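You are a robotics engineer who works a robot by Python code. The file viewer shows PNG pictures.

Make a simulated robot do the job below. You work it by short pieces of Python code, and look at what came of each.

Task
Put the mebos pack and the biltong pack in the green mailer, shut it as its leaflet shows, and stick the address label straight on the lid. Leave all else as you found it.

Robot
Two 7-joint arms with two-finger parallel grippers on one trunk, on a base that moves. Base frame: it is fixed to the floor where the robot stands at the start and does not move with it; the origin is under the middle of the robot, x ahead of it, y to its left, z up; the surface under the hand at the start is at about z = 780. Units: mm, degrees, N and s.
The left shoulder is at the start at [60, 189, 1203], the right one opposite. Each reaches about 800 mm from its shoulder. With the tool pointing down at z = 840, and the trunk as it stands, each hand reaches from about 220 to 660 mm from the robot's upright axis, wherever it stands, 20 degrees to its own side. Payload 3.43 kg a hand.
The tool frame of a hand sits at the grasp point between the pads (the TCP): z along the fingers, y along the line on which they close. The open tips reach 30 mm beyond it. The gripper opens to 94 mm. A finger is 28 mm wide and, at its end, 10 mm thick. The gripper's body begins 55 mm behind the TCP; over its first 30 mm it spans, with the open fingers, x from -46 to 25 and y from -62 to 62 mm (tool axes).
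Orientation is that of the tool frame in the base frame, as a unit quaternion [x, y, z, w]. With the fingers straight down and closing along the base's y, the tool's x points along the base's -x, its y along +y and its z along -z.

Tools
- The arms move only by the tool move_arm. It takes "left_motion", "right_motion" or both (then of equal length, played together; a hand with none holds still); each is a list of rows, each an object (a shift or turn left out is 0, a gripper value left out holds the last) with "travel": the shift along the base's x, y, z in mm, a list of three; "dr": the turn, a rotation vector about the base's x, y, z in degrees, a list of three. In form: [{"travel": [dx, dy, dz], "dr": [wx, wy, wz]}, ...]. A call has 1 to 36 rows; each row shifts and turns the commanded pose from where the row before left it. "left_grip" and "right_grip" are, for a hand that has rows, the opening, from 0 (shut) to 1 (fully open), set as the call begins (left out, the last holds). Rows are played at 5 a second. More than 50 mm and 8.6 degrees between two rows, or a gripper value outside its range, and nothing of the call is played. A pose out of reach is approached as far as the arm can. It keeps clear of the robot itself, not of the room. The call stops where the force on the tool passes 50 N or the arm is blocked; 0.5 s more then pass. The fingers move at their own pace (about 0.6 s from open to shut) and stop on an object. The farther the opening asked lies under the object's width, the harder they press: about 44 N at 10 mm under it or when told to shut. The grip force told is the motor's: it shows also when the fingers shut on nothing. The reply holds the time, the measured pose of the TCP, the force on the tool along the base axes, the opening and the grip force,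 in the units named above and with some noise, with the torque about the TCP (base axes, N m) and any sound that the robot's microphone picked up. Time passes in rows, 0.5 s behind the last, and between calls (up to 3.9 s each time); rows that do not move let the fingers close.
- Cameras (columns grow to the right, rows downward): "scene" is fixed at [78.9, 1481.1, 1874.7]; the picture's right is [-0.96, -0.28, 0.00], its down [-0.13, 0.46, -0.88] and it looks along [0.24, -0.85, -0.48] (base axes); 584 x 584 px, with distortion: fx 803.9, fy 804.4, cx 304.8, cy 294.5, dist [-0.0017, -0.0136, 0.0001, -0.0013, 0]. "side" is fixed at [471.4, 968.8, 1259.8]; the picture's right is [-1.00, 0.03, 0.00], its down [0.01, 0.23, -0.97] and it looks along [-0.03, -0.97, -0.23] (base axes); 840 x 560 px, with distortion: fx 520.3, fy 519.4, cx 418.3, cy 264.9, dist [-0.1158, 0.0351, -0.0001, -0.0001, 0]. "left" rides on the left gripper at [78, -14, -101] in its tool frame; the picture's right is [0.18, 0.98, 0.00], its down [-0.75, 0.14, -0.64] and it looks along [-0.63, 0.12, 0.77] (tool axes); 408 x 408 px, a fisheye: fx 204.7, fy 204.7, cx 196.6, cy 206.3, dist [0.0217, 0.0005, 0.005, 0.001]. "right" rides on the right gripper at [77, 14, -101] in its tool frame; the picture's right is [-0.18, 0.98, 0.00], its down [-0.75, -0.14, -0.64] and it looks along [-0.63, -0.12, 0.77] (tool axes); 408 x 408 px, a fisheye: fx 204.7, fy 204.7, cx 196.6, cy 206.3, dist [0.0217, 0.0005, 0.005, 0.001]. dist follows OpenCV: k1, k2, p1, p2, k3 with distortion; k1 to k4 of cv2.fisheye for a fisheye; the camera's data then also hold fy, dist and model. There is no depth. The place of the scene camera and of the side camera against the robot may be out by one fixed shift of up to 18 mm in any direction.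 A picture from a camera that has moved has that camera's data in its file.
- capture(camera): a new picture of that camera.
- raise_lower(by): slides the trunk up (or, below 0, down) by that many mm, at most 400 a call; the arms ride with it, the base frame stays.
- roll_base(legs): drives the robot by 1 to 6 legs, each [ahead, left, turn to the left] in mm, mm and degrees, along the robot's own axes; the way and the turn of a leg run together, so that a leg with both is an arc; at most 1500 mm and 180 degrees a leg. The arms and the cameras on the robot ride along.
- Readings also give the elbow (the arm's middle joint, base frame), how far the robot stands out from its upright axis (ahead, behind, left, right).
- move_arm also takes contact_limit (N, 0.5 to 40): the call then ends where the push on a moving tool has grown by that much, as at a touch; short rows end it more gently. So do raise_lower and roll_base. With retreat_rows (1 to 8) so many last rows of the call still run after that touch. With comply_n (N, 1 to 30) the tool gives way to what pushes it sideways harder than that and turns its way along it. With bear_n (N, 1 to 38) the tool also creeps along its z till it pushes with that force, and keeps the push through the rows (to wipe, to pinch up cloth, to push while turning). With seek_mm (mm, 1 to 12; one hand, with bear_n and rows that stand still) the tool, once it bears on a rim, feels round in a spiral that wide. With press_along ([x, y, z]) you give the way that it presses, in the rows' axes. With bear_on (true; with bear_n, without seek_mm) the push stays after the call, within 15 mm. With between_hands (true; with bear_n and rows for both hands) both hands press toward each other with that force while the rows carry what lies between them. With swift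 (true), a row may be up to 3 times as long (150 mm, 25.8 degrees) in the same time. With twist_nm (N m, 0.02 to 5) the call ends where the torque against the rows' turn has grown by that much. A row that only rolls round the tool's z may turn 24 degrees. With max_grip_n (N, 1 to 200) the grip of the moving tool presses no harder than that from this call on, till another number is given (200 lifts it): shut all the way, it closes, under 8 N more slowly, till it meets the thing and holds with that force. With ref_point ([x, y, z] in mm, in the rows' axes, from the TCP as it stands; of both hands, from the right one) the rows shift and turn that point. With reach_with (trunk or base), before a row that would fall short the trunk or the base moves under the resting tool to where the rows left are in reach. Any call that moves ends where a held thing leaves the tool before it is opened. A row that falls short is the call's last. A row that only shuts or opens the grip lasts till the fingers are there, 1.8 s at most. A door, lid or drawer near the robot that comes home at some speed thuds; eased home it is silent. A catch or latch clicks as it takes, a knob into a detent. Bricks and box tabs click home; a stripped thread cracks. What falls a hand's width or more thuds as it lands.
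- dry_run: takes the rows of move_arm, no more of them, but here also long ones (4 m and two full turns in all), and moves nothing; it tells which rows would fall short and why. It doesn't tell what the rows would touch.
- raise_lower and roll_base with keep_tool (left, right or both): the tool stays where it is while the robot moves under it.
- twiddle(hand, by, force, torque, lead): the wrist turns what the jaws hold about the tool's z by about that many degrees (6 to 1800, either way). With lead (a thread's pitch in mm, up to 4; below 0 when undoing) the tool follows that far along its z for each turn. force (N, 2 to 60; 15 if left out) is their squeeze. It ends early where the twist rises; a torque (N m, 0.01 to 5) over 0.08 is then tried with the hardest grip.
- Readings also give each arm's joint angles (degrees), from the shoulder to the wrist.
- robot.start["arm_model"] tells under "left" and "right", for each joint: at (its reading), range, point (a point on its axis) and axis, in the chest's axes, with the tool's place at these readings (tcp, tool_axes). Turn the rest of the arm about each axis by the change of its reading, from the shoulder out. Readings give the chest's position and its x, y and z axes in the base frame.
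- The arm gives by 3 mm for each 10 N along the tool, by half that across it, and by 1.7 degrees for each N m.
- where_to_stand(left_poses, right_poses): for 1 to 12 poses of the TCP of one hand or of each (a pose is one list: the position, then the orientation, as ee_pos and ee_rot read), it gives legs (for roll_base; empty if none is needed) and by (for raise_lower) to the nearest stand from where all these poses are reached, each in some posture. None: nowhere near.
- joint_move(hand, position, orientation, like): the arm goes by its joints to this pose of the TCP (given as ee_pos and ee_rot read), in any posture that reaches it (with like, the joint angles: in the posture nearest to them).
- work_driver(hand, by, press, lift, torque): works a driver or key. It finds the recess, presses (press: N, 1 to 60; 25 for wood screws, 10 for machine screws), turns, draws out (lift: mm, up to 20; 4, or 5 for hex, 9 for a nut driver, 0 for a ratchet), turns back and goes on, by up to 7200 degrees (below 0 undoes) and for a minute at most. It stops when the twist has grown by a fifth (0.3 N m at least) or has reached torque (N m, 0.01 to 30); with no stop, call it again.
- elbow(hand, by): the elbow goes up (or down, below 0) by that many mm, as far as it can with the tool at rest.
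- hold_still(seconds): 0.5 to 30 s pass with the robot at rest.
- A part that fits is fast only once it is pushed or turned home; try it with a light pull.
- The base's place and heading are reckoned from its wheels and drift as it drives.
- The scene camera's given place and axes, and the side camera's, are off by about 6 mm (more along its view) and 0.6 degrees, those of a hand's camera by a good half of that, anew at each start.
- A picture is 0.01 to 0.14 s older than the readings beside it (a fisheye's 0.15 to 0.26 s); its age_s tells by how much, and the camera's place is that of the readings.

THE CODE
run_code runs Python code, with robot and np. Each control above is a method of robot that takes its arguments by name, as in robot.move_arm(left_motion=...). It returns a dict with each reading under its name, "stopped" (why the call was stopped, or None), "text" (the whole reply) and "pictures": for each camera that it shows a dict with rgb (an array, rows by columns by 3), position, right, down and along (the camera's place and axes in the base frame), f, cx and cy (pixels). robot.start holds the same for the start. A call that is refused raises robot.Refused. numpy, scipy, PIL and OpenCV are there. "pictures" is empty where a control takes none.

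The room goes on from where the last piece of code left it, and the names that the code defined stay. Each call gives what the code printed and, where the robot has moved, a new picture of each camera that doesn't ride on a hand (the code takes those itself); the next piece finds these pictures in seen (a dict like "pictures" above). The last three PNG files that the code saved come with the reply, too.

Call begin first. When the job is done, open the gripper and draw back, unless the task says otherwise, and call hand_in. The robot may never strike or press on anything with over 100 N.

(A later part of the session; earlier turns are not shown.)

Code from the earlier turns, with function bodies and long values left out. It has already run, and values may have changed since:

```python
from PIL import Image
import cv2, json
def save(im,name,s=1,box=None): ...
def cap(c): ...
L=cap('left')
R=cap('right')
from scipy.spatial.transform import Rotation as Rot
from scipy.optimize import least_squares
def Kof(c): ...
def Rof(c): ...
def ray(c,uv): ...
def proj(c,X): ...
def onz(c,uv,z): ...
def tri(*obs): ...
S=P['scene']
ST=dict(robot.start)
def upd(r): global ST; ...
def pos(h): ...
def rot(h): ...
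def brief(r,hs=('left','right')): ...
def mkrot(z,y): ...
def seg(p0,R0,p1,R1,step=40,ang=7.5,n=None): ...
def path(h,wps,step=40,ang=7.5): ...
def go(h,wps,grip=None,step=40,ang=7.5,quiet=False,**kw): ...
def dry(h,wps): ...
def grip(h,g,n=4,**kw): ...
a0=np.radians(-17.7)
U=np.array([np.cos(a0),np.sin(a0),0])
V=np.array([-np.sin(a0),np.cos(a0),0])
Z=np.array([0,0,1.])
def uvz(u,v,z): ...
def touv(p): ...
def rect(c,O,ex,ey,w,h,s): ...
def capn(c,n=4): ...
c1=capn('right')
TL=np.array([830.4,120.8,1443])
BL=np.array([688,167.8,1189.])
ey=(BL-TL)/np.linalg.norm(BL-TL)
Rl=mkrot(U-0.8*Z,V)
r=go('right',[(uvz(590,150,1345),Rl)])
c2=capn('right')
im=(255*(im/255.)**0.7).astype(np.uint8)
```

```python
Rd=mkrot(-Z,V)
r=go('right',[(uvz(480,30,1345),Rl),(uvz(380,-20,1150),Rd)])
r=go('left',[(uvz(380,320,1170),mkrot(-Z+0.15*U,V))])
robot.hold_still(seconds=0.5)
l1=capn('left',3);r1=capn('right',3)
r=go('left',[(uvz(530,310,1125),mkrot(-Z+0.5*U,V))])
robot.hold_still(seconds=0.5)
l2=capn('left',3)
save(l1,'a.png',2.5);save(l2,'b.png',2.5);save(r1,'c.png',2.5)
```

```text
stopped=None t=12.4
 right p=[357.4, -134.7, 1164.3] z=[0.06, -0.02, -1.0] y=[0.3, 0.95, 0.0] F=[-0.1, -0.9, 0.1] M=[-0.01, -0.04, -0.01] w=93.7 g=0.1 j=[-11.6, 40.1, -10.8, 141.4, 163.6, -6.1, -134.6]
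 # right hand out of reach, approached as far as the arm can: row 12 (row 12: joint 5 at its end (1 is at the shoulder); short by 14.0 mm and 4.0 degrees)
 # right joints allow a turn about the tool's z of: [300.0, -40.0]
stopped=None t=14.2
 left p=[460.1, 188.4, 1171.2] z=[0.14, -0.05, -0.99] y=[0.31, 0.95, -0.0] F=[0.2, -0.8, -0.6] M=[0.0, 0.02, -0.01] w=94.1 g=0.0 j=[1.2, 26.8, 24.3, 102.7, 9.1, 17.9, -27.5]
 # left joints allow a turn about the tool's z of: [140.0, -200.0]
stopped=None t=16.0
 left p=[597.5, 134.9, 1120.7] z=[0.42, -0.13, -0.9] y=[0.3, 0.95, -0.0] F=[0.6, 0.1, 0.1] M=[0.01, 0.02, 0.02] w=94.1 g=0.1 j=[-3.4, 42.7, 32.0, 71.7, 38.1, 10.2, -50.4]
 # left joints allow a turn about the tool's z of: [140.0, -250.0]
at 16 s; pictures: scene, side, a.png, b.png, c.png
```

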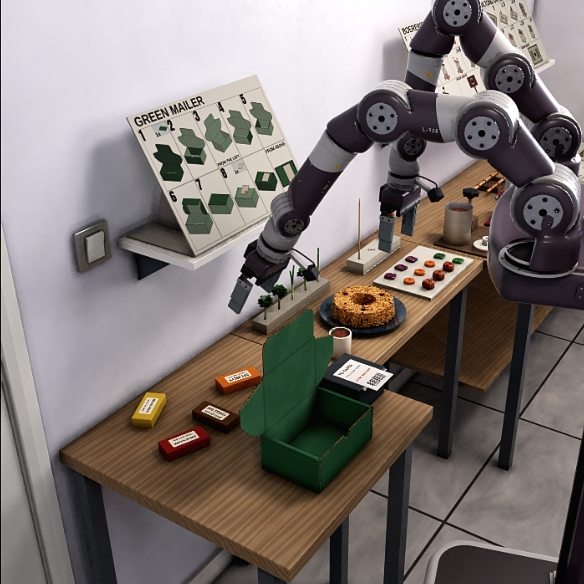

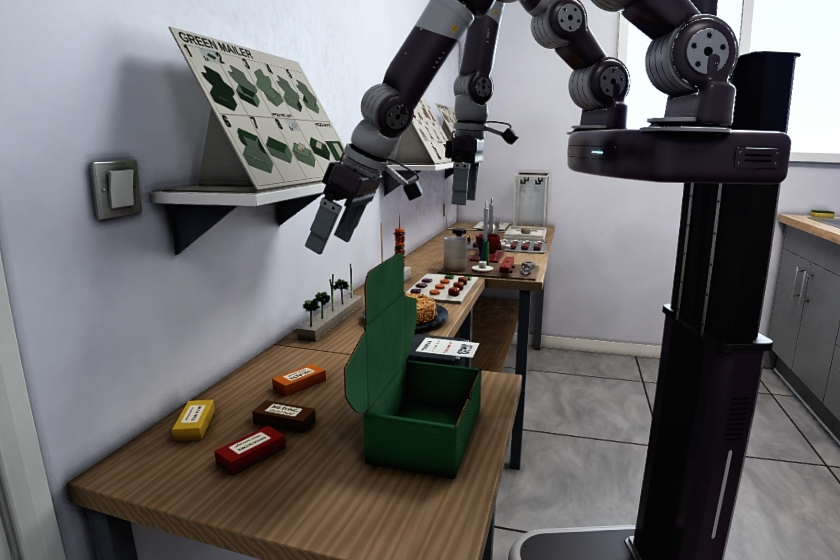

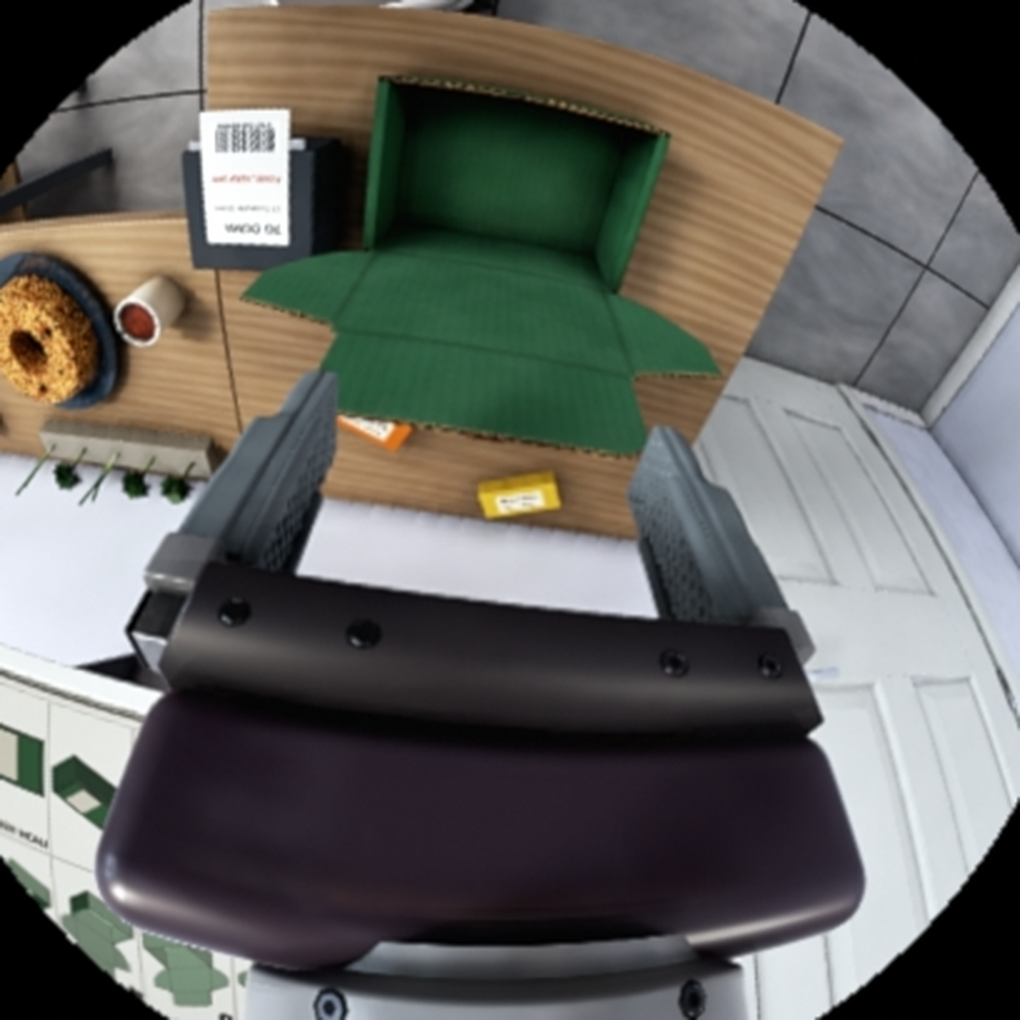

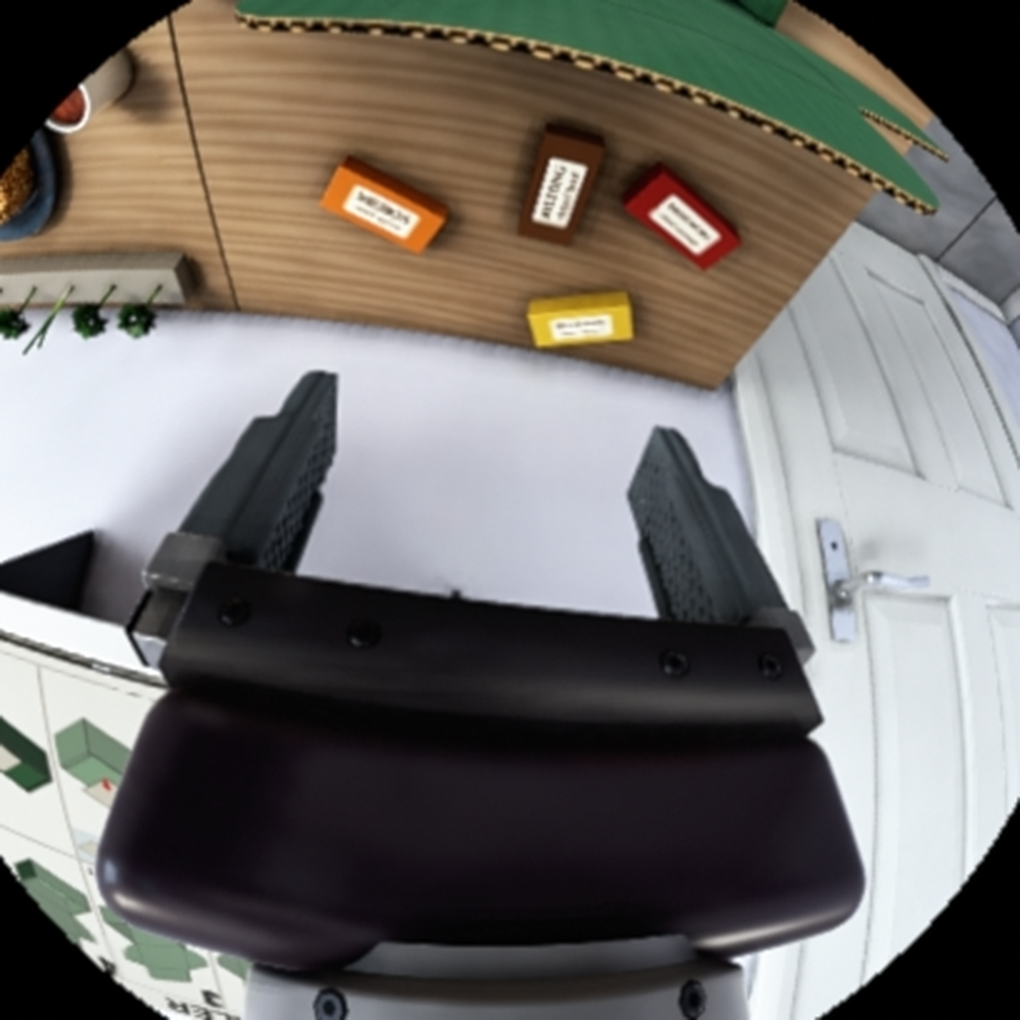

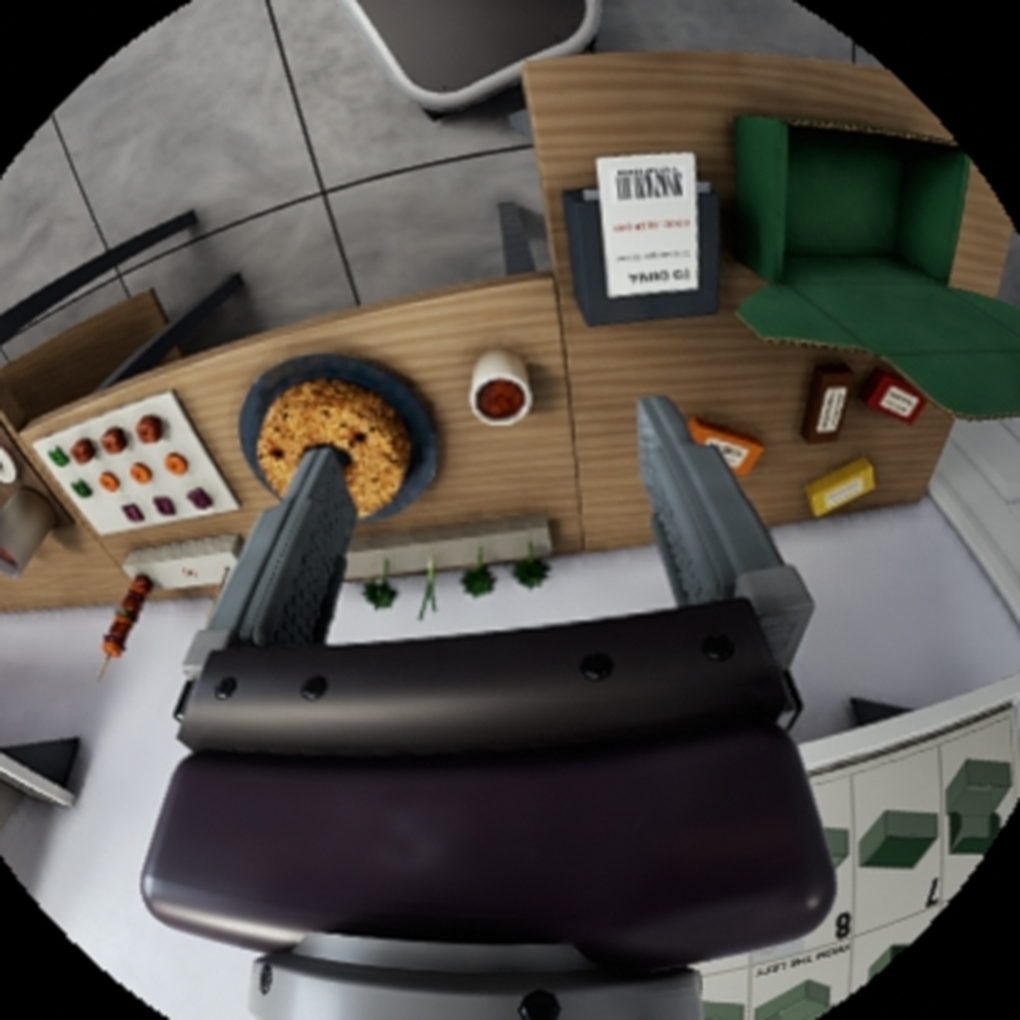

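```python
def px(x,y,s=2.5,o=(0,0)): return ((x+.5)/s-.5+o[0],(y+.5)/s-.5+o[1])
def T(n,*obs):
    X,e=tri(*obs);print(n,'xyz',X,'uvz',touv(X),'err',e);return X
T('FR',(l1,px(381,76)),(r1,px(782,118)),(L,px(378,181,2)))
T('FL',(l1,px(670,133)),(L,px(651,374,2)))
T('BR',(l1,px(366,249)),(r1,px(781,277)),(L,px(279,402,2)))
T('tabFR',(l1,px(208,11)),(r1,px(524,62)),(L,px(175,10,2)),(R,px(1360-816,128,2)))
T('tabFL',(l1,px(843,140)),(L,px(743,361,2)))
T('lab FR',(l1,px(200,112)),(r1,px(597,157)),(L,px(112,153,2)),(R,px(1439-816,322,2)))
T('lab FL',(l1,px(290,110)),(r1,px(695,153)),(L,px(231,192,2)),(R,px(1536-816,345,2)))
T('lab BR',(l1,px(207,243)),(r1,px(607,297)),(L,px(88,320,2)))
T('lab BL',(l1,px(289,246)),(r1,px(698,289)),(L,px(185,360,2)))
T('brown',(l2,px(560,191)),(r1,px(829,411)))
T('red',(l2,px(685,225)),(r1,px(901,401)))
T('yellow',(l2,px(580,328)),(r1,px(843,493)),(l1,px(520,502)))
T('wingR tip',(l1,px(241,297)),(r1,px(762,337)))
T('lidtop R',(l1,px(333,328)),(r1,px(876,353)))
T('shelf FL',(c2,px(905,120)),(S,(193,263)))
for n,p in [('orange',(385,210)),('brown',(560,191))]: print(n,touv(onz(l2,px(*p),803)))
r=upd(robot.joint_move(hand='right',position=[330,-170,1150],orientation=[0,1,0,0],like=[-8,23,35,120,0,1,8]));brief(r,('right',))
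print(r['stands out'])
```

```text
FR xyz [351.6 114.4 862.6] uvz [300.2 215.9 862.6] err [ 1.  10.3 11.1]
FL xyz [413.9 312.8 858.2] uvz [299.2 423.8 858.2] err [0.6 0.6]
BR xyz [483.9  74.9 864.8] uvz [438.2 218.5 864.8] err [1.5 5.5 4.1]
tabFR xyz [246.2 -42.6 770.6] uvz [247.5  34.3 770.6] err [5.  6.8 4.7 5.3]
tabFL xyz [414.2 514.4 769. ] uvz [238.2 616.  769. ] err [2. 2.]
lab FR xyz [339.2 -33.  853.3] uvz [333.2  71.7 853.3] err [3.5 5.2 4.6 3. ]
lab FL xyz [362.   39.7 853.4] uvz [332.8 147.9 853.4] err [2.9 6.9 6.2 2.2]
lab BR xyz [448.7 -71.4 849. ] uvz [449.1  68.4 849. ] err [3.1 6.3 3.3]
lab BL xyz [472.7   4.2 849.2] uvz [449.  147.7 849.2] err [3.2 7.1 4.1]
brown xyz [702.2 142.5 803.3] uvz [625.6 349.2 803.3] err [8.3 8.3]
red xyz [721.4 242.  817.5] uvz [613.7 449.9 817.5] err [5.8 5.8]
yellow xyz [861.5 159.8 798.6] uvz [772.1 414.2 798.6] err [5.1 8.5 3.6]
wingR tip xyz [470.2  11.6 963.8] uvz [444.4 154.1 963.8] err [4.3 4.3]
lidtop R xyz [492.6  81.9 995.2] uvz [444.3 227.8 995.2] err [4.5 4.5]
shelf FL xyz [ 700.5  157.2 1179.5] uvz [ 619.6  362.8 1179.5] err [16.3 16.3]
orange [663.4 215.5 803. ]
brown [616.7 351.  803. ]
stopped=None t=19.7
 right p=[329.2, -170.6, 1150.6] z=[0.0, 0.0, -1.0] y=[0.0, 1.0, 0.0] F=[-0.6, -0.3, 0.7] M=[0.03, 0.01, 0.02] w=93.7 g=0.1 j=[-3.9, 30.7, 3.2, 138.7, 0.7, 7.4, 3.4]
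[639.0, 230.0, 258.0, 259.0]
at 20 s; pictures: scene, side
```

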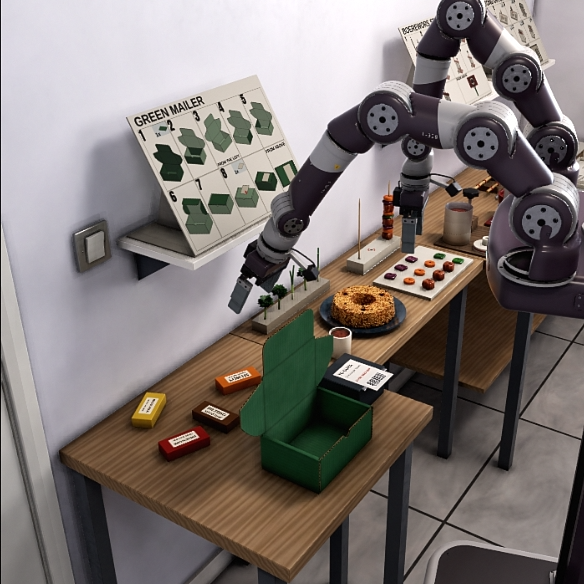

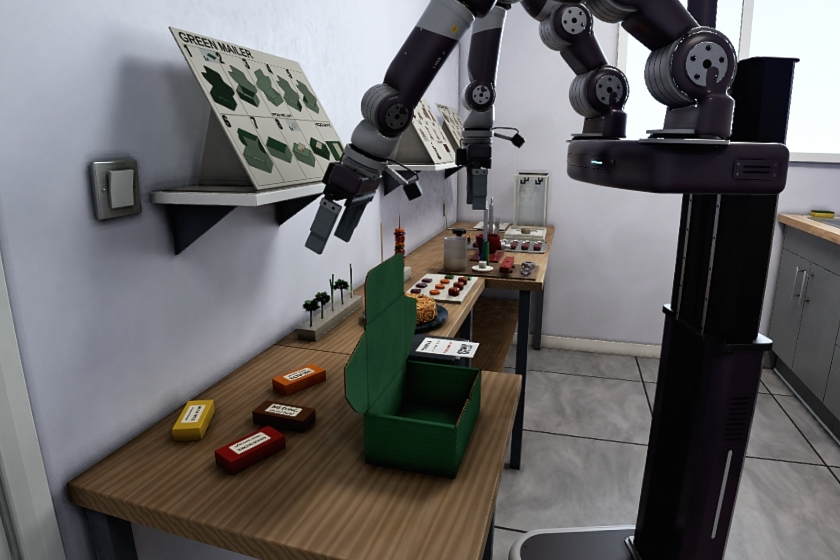

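```python
r=go('left',[(uvz(470,300,1190),mkrot(-Z+0.2*U,V)),([330,170,1170],Rot.from_quat([0,1,0,0]))])
r=go('right',[([330,-170,1150],mkrot([-0.3,0,-1],[0,1,0]))])
robot.hold_still(seconds=0.5)
r2=capn('right',2);l3=capn('left',2)
save(r2,'a.png',2.5);save(l3,'b.png',2.5)
im=rect(r2,uvz(700,500,0),-V,-U,1300,1100,0.7)
save(im,'c.png')
```

```text
stopped=None t=22.0
 left p=[327.9, 171.9, 1170.9] z=[0.0, 0.0, -1.0] y=[0.0, 1.0, 0.0] F=[1.0, -0.4, 0.2] M=[0.03, -0.02, 0.03] w=94.1 g=0.1 j=[-3.8, 14.8, 25.6, 126.2, -0.6, 13.3, 4.2]
 # left joints allow a turn about the tool's z of: [170.0, -170.0]
stopped=None t=23.0
 right p=[330.0, -170.2, 1148.5] z=[-0.29, -0.0, -0.96] y=[-0.01, 1.0, -0.0] F=[-0.1, 0.0, 0.2] M=[0.02, -0.06, -0.04] w=93.7 g=0.0 j=[-3.5, 38.9, 1.6, 125.8, 1.6, 30.4, 1.7]
 # right joints allow a turn about the tool's z of: [170.0, -170.0]
at 23 s; pictures: scene, side, a.png, b.png, c.png
```

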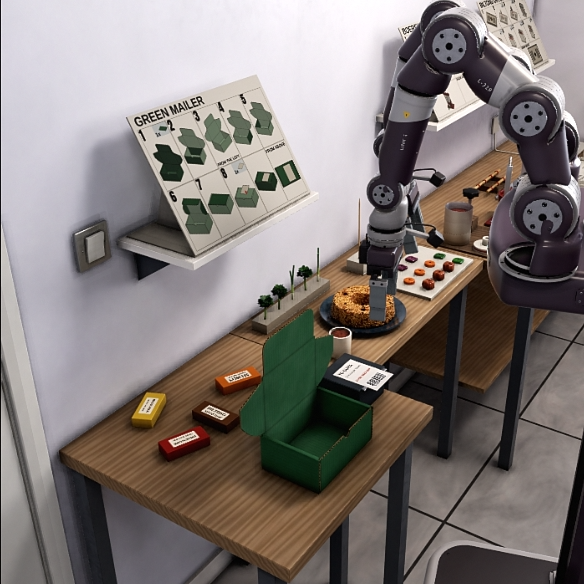

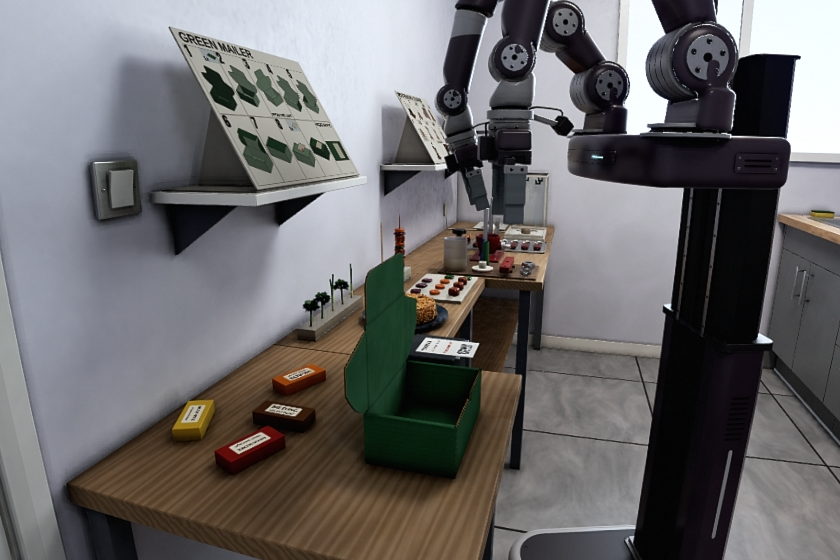

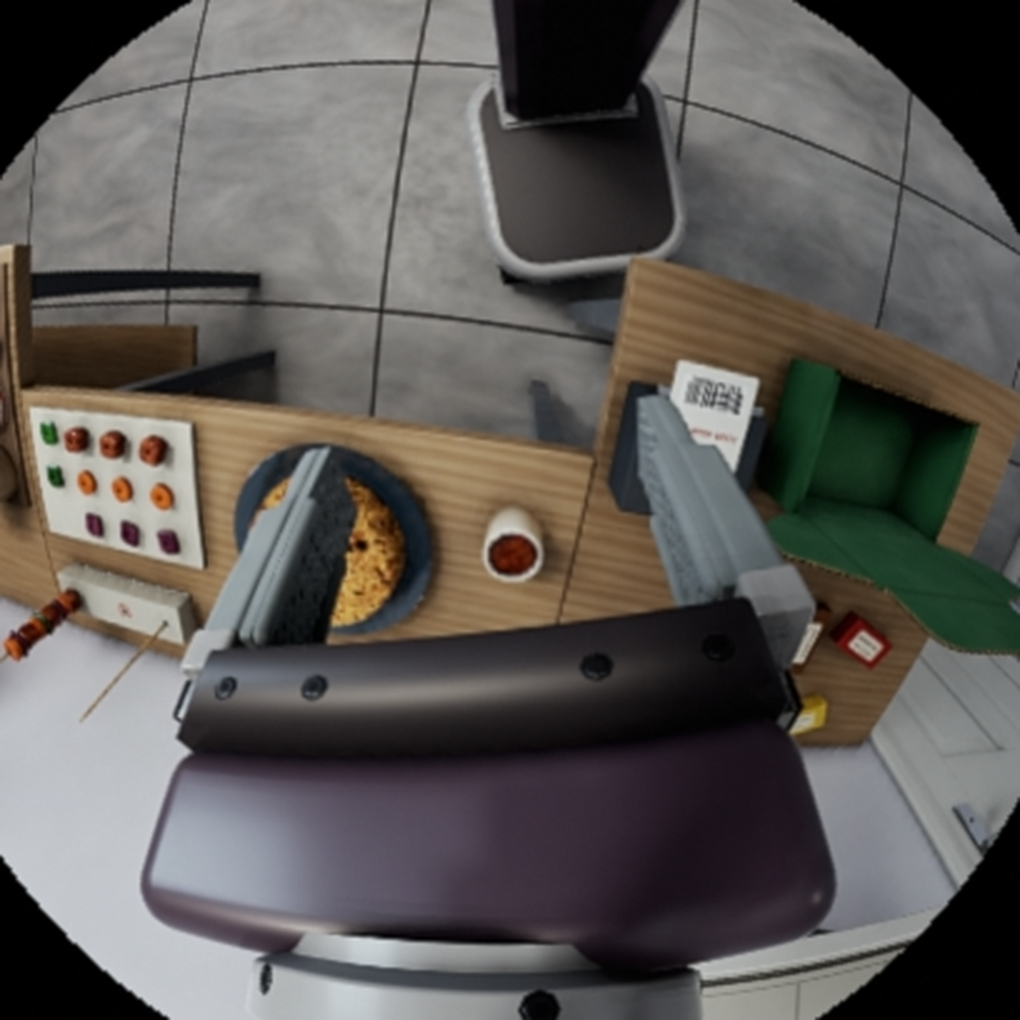

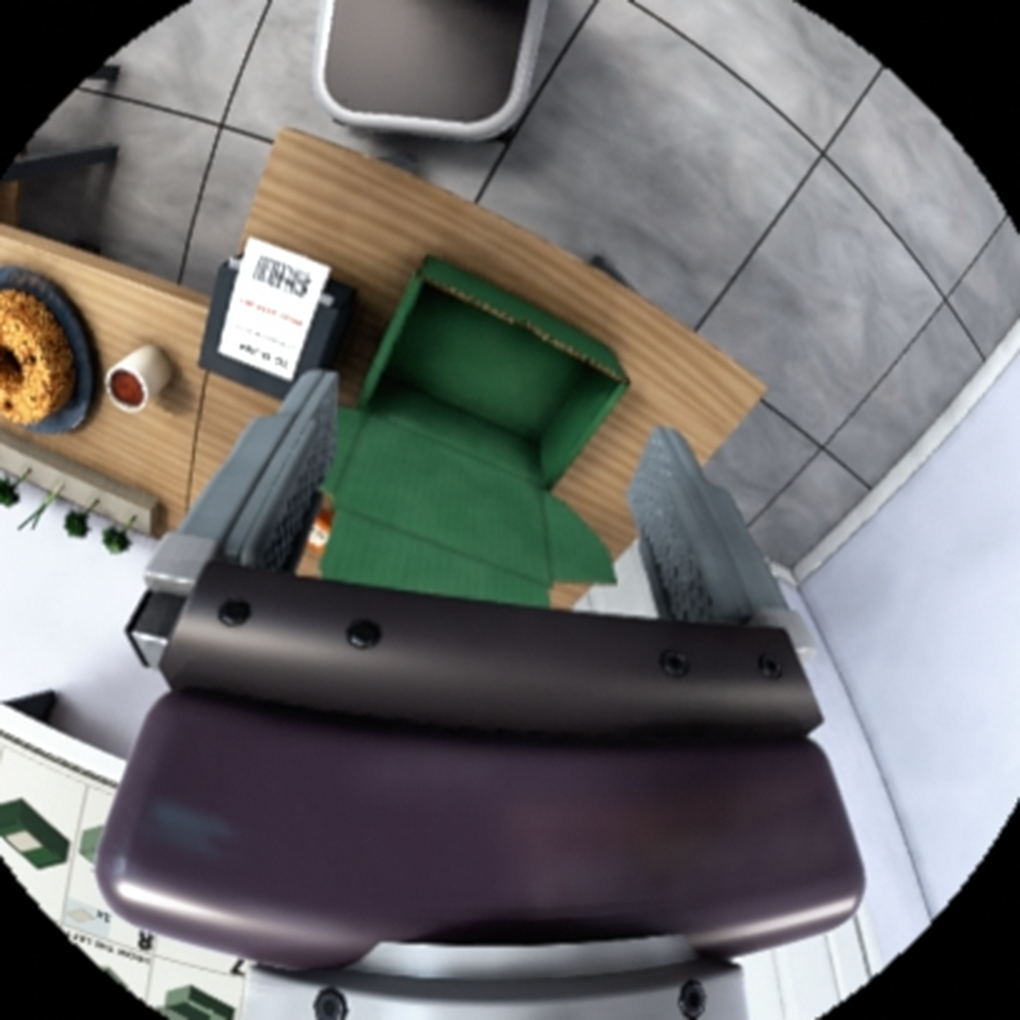

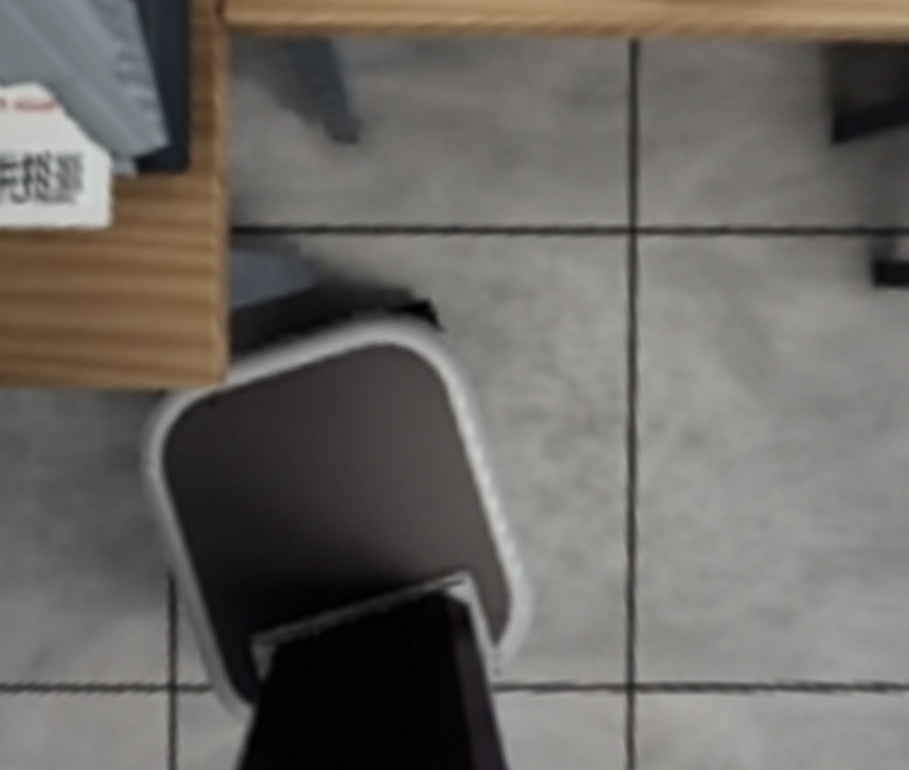

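```python
r=go('right',[([330,-170,1170],Rot.from_quat([0,1,0,0]))],quiet=True)
def basepose(): return np.array(ST['robot x, y, heading'],float)
def leg_to(u,v,hd=-17.7):
    x,y,h=basepose();d=uvz(u,v,0)[:2]-[x,y];c,s=np.cos(np.radians(h)),np.sin(np.radians(h))
    r=upd(robot.roll_base(legs=[[float(c*d[0]+s*d[1]),float(-s*d[0]+c*d[1]),float(hd-h)]]))
    b=basepose();print('base uv',touv([b[0],b[1],0]),b[2],r['stopped'],[l for l in r['text'].split('\n') if 'bump' in l or 'stop' in l]);return r
leg_to(-40,0,basepose()[2]);leg_to(-40,0);leg_to(-40,-230);r=leg_to(190,-230)
brief(r);print(touv(pos('left')),touv(pos('right')),r['chest position'])
```

```text
base uv [-40.1  -4.2   0. ] 0.1 None []
base uv [-42.4   1.8   0. ] -17.9 None []
base uv [ -40.2 -231.4    0. ] -18.5 None []
base uv [ 193.6 -228.     0. ] -17.3 None []
stopped=None t=32.3
 left p=[478.0, -212.0, 1171.1] z=[0.0, 0.0, -1.0] y=[0.3, 0.95, 0.0] F=[-0.7, 0.8, 0.2] M=[0.03, -0.03, -0.01] w=94.1 g=0.0 j=[-3.7, 15.9, 25.8, 126.2, -0.6, 11.9, 4.1]
 right p=[377.6, -535.7, 1171.2] z=[-0.0, 0.0, -1.0] y=[0.3, 0.95, 0.0] F=[0.2, -0.1, 0.0] M=[-0.01, 0.0, -0.02] w=93.7 g=0.0 j=[-4.1, 28.8, 4.8, 137.6, 1.0, 8.8, 3.2]
[ 519.8  -56.6 1171.1] [ 522.6 -395.5 1171.2] [116.3, -278.0, 1387.6]
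at 32 s; pictures: scene, side
```

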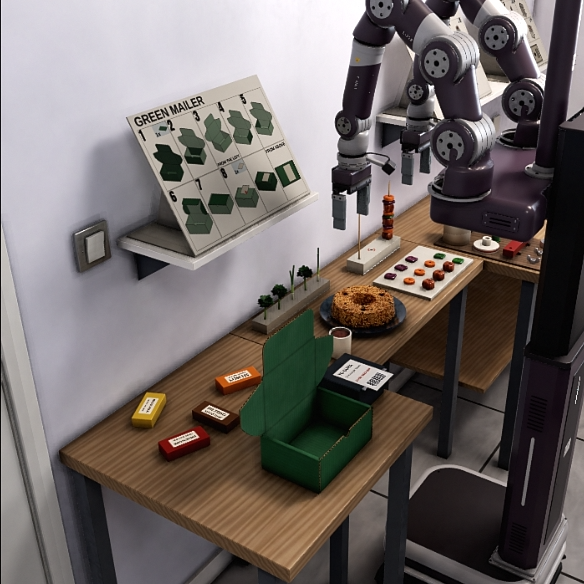

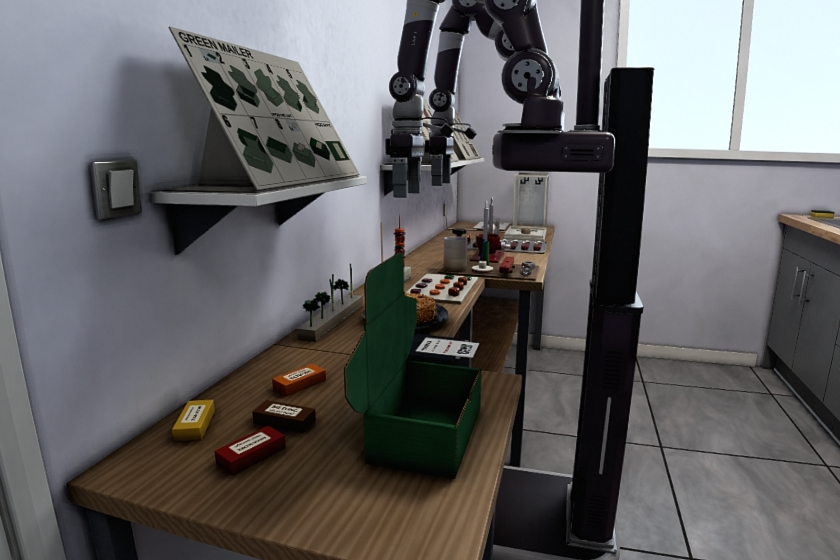

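```python
r=upd(robot.raise_lower(by=-160));brief(r)
def down(az,t=0):
    # az: azimuth (deg from U) that the camera looks to; t: forward tilt
    f=np.cos(np.radians(az))*U+np.sin(np.radians(az))*V; l=np.cross(Z,f)
    return mkrot(-Z*np.cos(np.radians(t))+f*np.sin(np.radians(t)),l)
r=go('left',[(uvz(560,60,960),down(45)),(uvz(600,190,900),down(60,5))])
def shot(h,n=2):
    upd(robot.hold_still(seconds=0.6)); return capn(h,n)
l4=shot('left')
save(l4,'a.png',2.5)
print(touv(ST['left_elbow']),ST['chest position'])
```

```text
stopped=None t=34.8
 left p=[476.9, -211.2, 1012.5] z=[0.0, 0.0, -1.0] y=[0.3, 0.95, 0.0] F=[0.1, -0.6, -0.5] M=[-0.02, 0.0, 0.0] w=94.1 g=0.1 j=[-3.7, 16.2, 25.7, 126.1, -0.6, 11.8, 4.0]
 right p=[375.3, -537.0, 1010.8] z=[-0.0, 0.0, -1.0] y=[0.3, 0.95, 0.0] F=[0.0, 0.9, -0.1] M=[0.01, 0.01, 0.0] w=93.7 g=0.1 j=[-4.1, 28.9, 5.2, 137.3, 1.0, 8.5, 3.2]
stopped=None t=37.5
 left p=[629.8, 2.3, 899.2] z=[0.06, 0.06, -1.0] y=[-0.67, 0.74, 0.0] F=[0.1, 0.0, -0.3] M=[0.0, 0.01, -0.02] w=94.1 g=0.1 j=[32.6, 48.8, 23.0, 89.4, -9.0, 14.7, 35.8]
 # left joints allow a turn about the tool's z of: [210.0, -130.0]
[ 484.8  112.9 1351.3] [114.8, -276.0, 1226.7]
at 38 s; pictures: scene, side, a.png
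```

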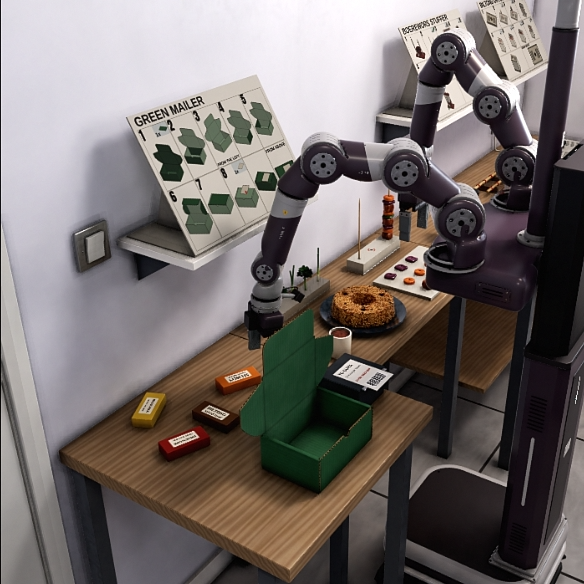

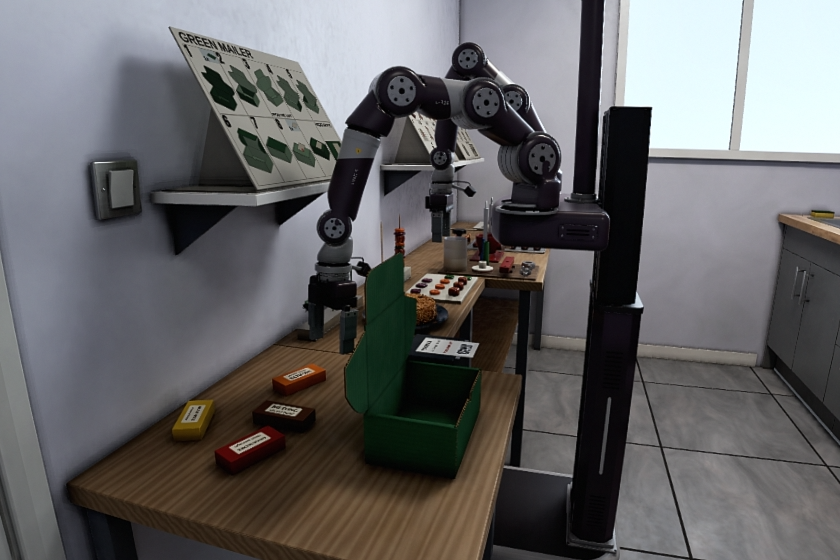

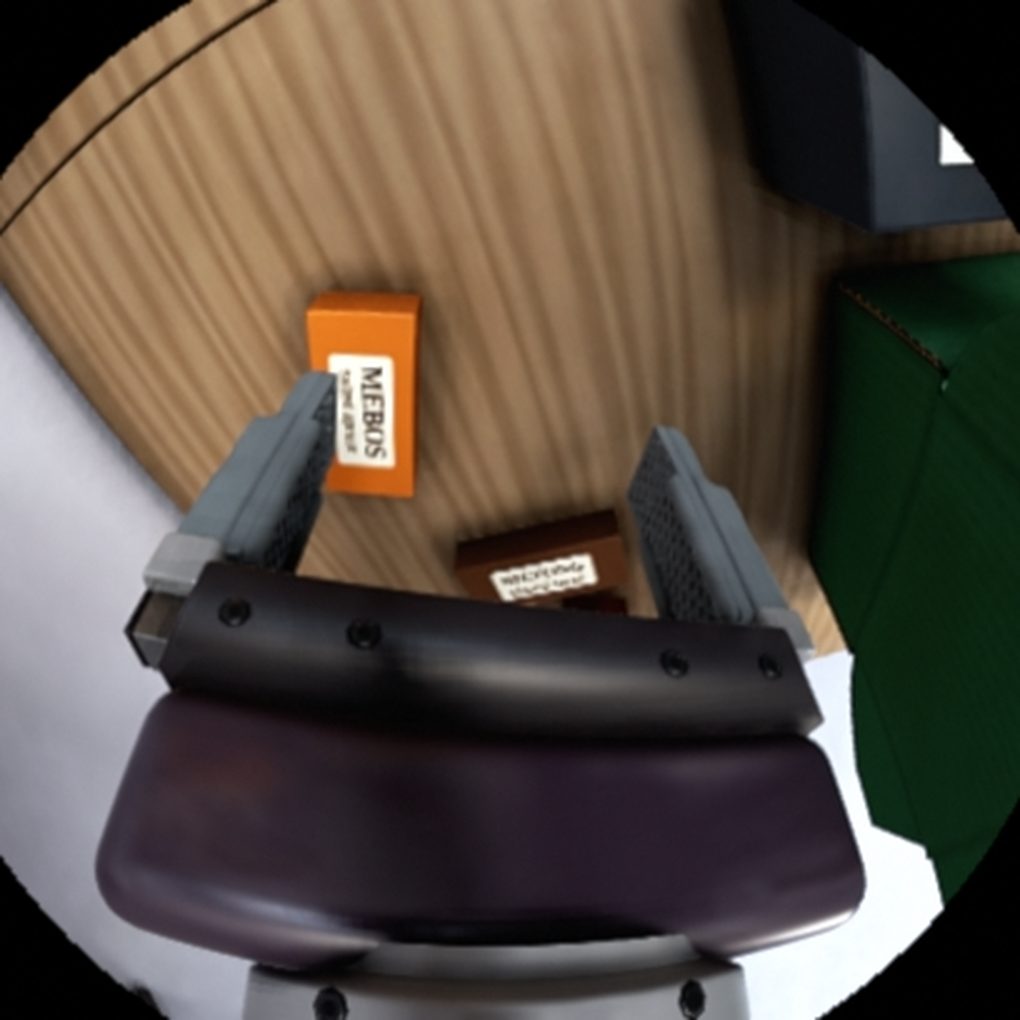

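```python
from PIL import ImageDraw
def topview(c,u0,u1,v0,v1,z,s=3,grid=20):
    im=Image.fromarray(rect(c,uvz(u1,v1,z),-V,-U,v1-v0,u1-u0,s));d=ImageDraw.Draw(im)
    if grid:
        for u in range(int(np.ceil(u0/grid))*grid,int(u1)+1,grid):
            d.line([(0,(u1-u)*s),(8,(u1-u)*s)],fill='cyan');d.text((10,(u1-u)*s-5),str(u),fill='cyan')
            for v in range(int(np.ceil(v0/grid))*grid,int(v1)+1,grid):
                x,y=(v1-v)*s,(u1-u)*s;d.line([(x-2,y),(x+2,y)],fill='cyan');d.line([(x,y-2),(x,y+2)],fill='cyan')
        for v in range(int(np.ceil(v0/grid))*grid,int(v1)+1,grid): d.text(((v1-v)*s-8,2),str(v),fill='cyan')
    return np.array(im)
r=go('left',[(uvz(590,300,890),down(35,8))])
l5=shot('left')
save(l5,'a.png',2.5)
save(np.hstack([topview(c,540,740,140,420,803,2.8) for c in (l4,l5)]),'b.png')
print(touv(ST['left_elbow']),ST['chest position'])
```

```text
stopped=None t=39.5
 left p=[653.2, 104.2, 889.4] z=[0.13, 0.04, -0.99] y=[-0.3, 0.95, -0.0] F=[0.3, 0.5, 0.1] M=[0.0, -0.03, 0.01] w=94.1 g=0.0 j=[45.5, 57.6, 17.4, 78.4, 5.1, 18.8, -15.4]
 # left joints allow a turn about the tool's z of: [150.0, -180.0]
[ 453.8  173.  1321.7] [114.9, -275.6, 1226.7]
at 40 s; pictures: scene, side, a.png, b.png
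```

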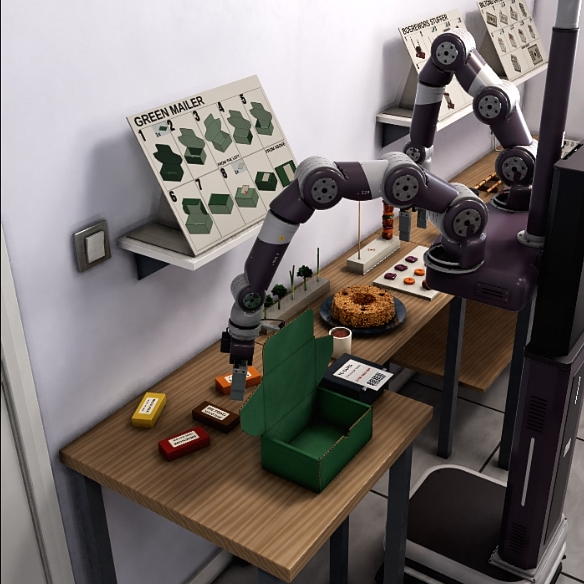

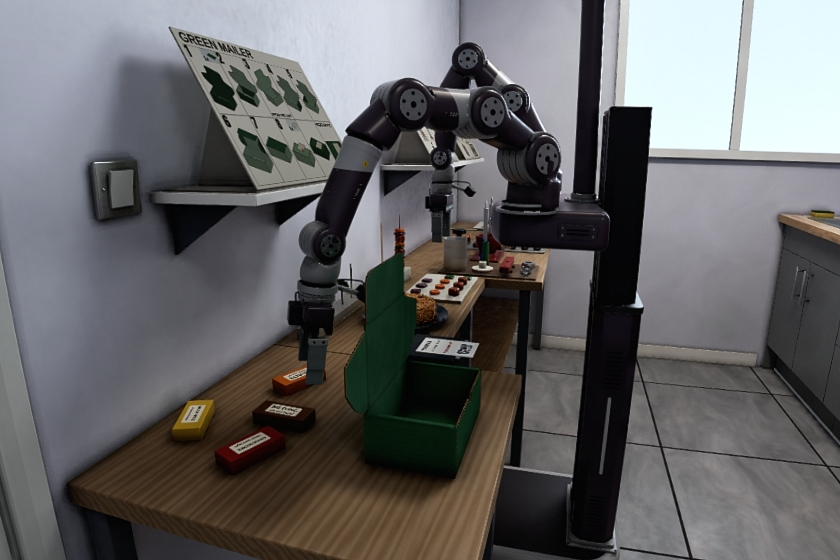

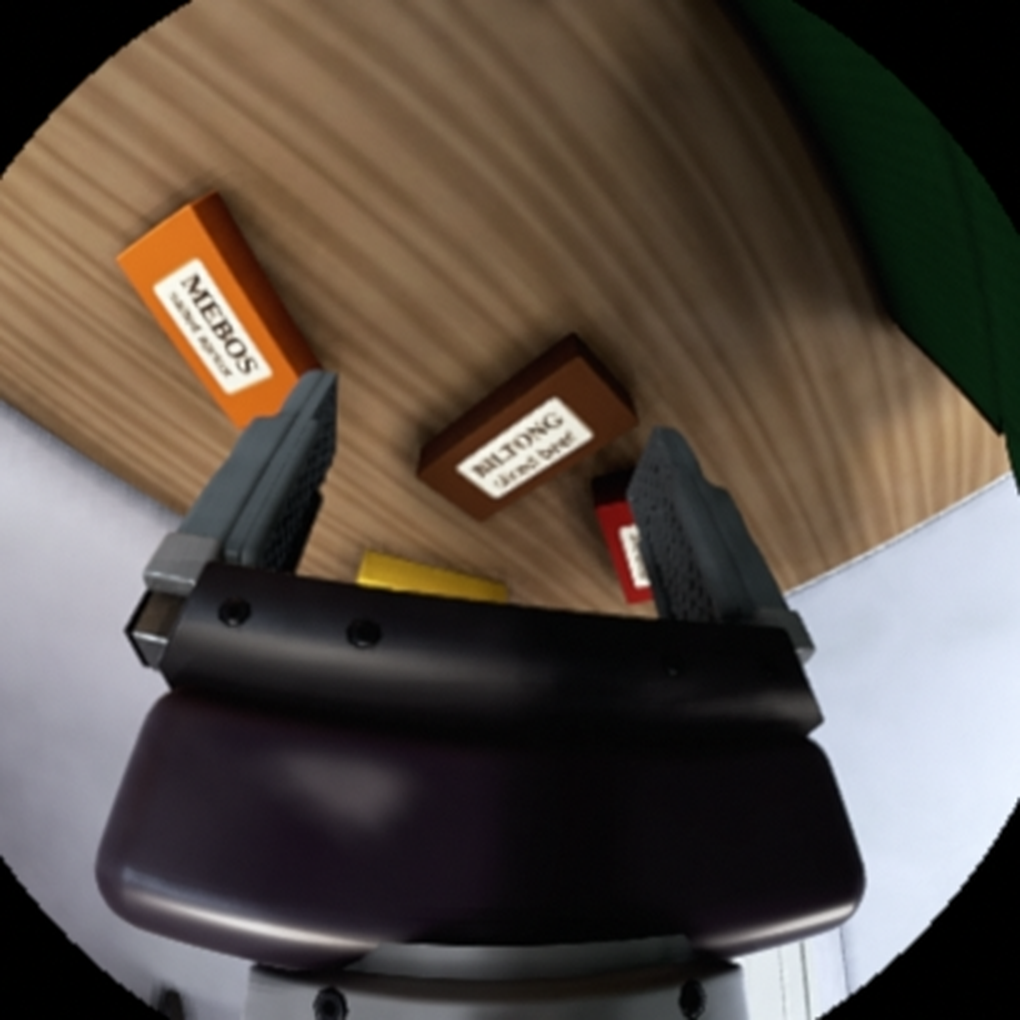

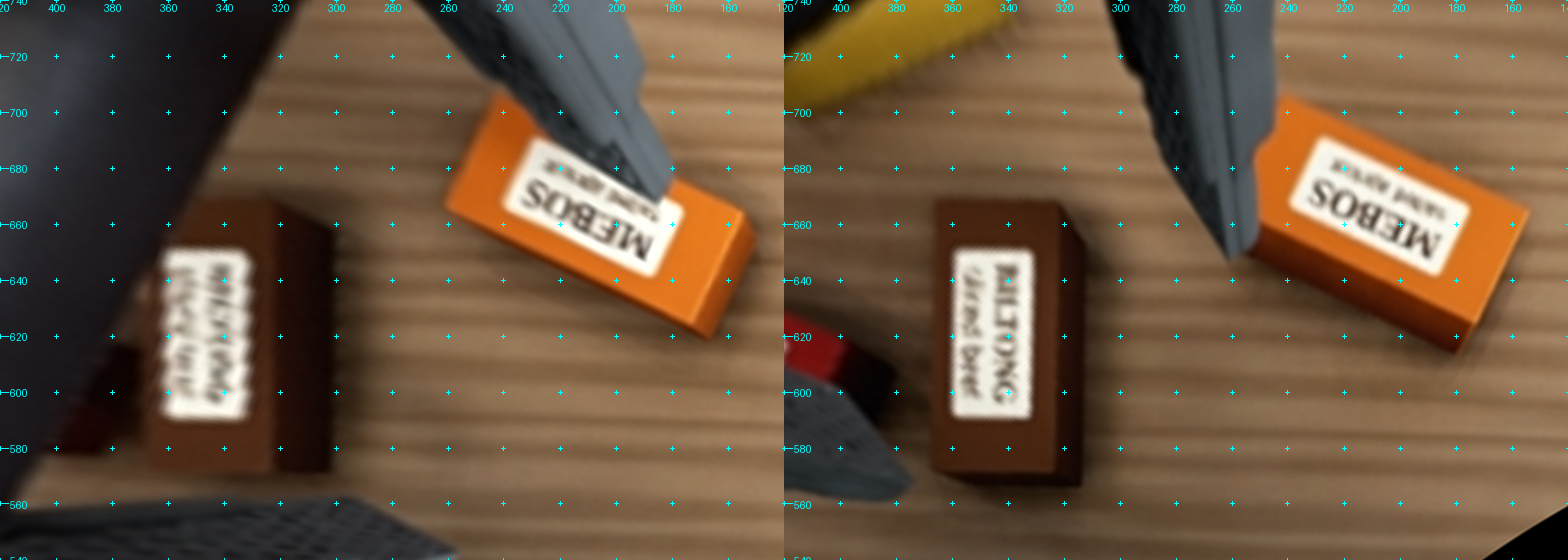

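```python
def lineV(*obs):
    A=[];b=[]
    for c,p in obs:
        o,d=ray(c,p);o=touv(o);d=touv(d);n=np.array([d[2],-d[0]]);n/=np.linalg.norm(n);A.append(n);b.append(n@[o[0],o[2]])
    x=np.linalg.lstsq(np.array(A),np.array(b),rcond=None)[0];return x,np.array(A)@x-b
print('top',lineV((c2,px(600,100)),(c2,px(300,172)),(l2,px(60,655)),(l1,px(60,685)),(r1,px(900,730))))
print('bot',lineV((c2,px(600,81)),(c2,px(300,152)),(l2,px(60,650)),(l1,px(60,668)),(r1,px(900,716))))
AM=robot.start['arm_model']
def fk(h,q,chest=None,axes=None):
    m=AM[h];chest=np.array(ST['chest position']) if chest is None else chest;Ax=np.array(ST['chest axes']).T if axes is None else axes
    Rm=np.eye(3);t=np.zeros(3);pts=[]
    for i in range(7):
        p=np.array(m['point'][i]);a=np.array(m['axis'][i]);pts.append(Rm@p+t)
        Ri=Rot.from_rotvec(a/np.linalg.norm(a)*np.radians(q[i]-m['at'][i])).as_matrix()
        t=Rm@(p-Ri@p)+t;Rm=Rm@Ri
    pts.append(Rm@np.array(m['tcp'])+t)
    return np.array([chest+Ax@p for p in pts]),Ax@Rm@np.array(m['tool_axes']).T
pp,Rm=fk('left',ST['left_joint angles']);print(np.array([touv(p) for p in pp]),touv(pos('left')),Rm.round(2),rot('left').as_matrix().round(2))
def ik(h,p,Rr,q0=None,chest=None,axes=None):
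    q0=np.array(ST[h+'_joint angles'] if q0 is None else q0,float);lo,hi=np.array(AM[h]['range']).T
    def f(q):
        pp,Rm=fk(h,q,chest,axes)
        return np.r_[pp[-1]-p,200*(Rot.from_matrix(Rm)*Rr.inv()).as_rotvec(),0.01*(q-q0)]
    s=least_squares(f,np.clip(q0,lo+.1,hi-.1),bounds=(lo,hi));return s.x,np.linalg.norm(s.fun[:6])
for t in (0,10,20):
  for z in (814,860):
    q,e=ik('left',uvz(666,208,z),down(63.7,t));pp,_=fk('left',q);print(t,z,q,round(e,1),[touv(pp[i]) for i in (3,4,5)])
```

```text
top (array([ 643.3, 1175.8]), array([-1.1,  2.7,  3.1, -1.6, -2.9]))
bot (array([ 635.5, 1169.3]), array([ 0.3,  3.7,  7.2, -6. , -4.4]))
[[ 250.9  -38.7 1126.9]
 [ 250.9  -38.5 1226.9]
 [ 344.5   57.3 1312.1]
 [ 458.   173.4 1319.8]
 [ 506.7  223.3 1258. ]
 [ 564.6  282.2 1093.7]
 [ 572.9  287.9 1024.4]
 [ 588.8  298.6  890.8]] [590.5 297.8 889.3] [[-0.9 -0.3  0.1]
 [-0.3  0.9  0. ]
 [-0.1 -0.  -1. ]] [[-0.9 -0.3  0.1]
 [-0.3  0.9  0. ]
 [-0.1 -0.  -1. ]]
0 814 [30.6 76.8 11.3 61.1 -0.1 30.8 33. ] 0.0 [array([ 521.2,  122.1, 1233.5]), array([ 584.8,  160. , 1176.9]), array([ 666.,  208., 1019.])]
0 860 [30.6 68.5 12.4 67.1 -0.1 32.  33.1] 0.0 [array([ 517.3,  119.9, 1276. ]), array([ 582. ,  158.3, 1220.9]), array([ 666.,  208., 1065.])]
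10 814 [ 28.1  67.4  26.1  60.3 -18.3  18.9  52.4] 0.0 [array([ 517.7,  105. , 1243.4]), array([ 578.6,  137.9, 1181. ]), array([ 650.2,  176.1, 1015.9])]
10 860 [ 28.1  59.6  25.4  67.6 -17.3  20.   51.3] 0.0 [array([ 513.5,  102.8, 1286.2]), array([ 575.6,  136.2, 1225.2]), array([ 650.2,  176.1, 1061.9])]
20 814 [ 25.4  78.9  -1.3  86.5  89.4 -12.2 -53. ] 0.0 [array([ 538. ,   98.9, 1257.3]), array([ 589.4,  123.5, 1183.5]), array([ 634.9,  145.1, 1006.6])]
20 860 [ 25.4  71.5  -1.9  93.   96.7 -12.3 -60.5] 0.0 [array([ 531.8,   95.9, 1300.2]), array([ 585. ,  121.3, 1228.1]), array([ 634.9,  145.1, 1052.6])]
at 40 s; pictures: none, as the robot has not moved
```

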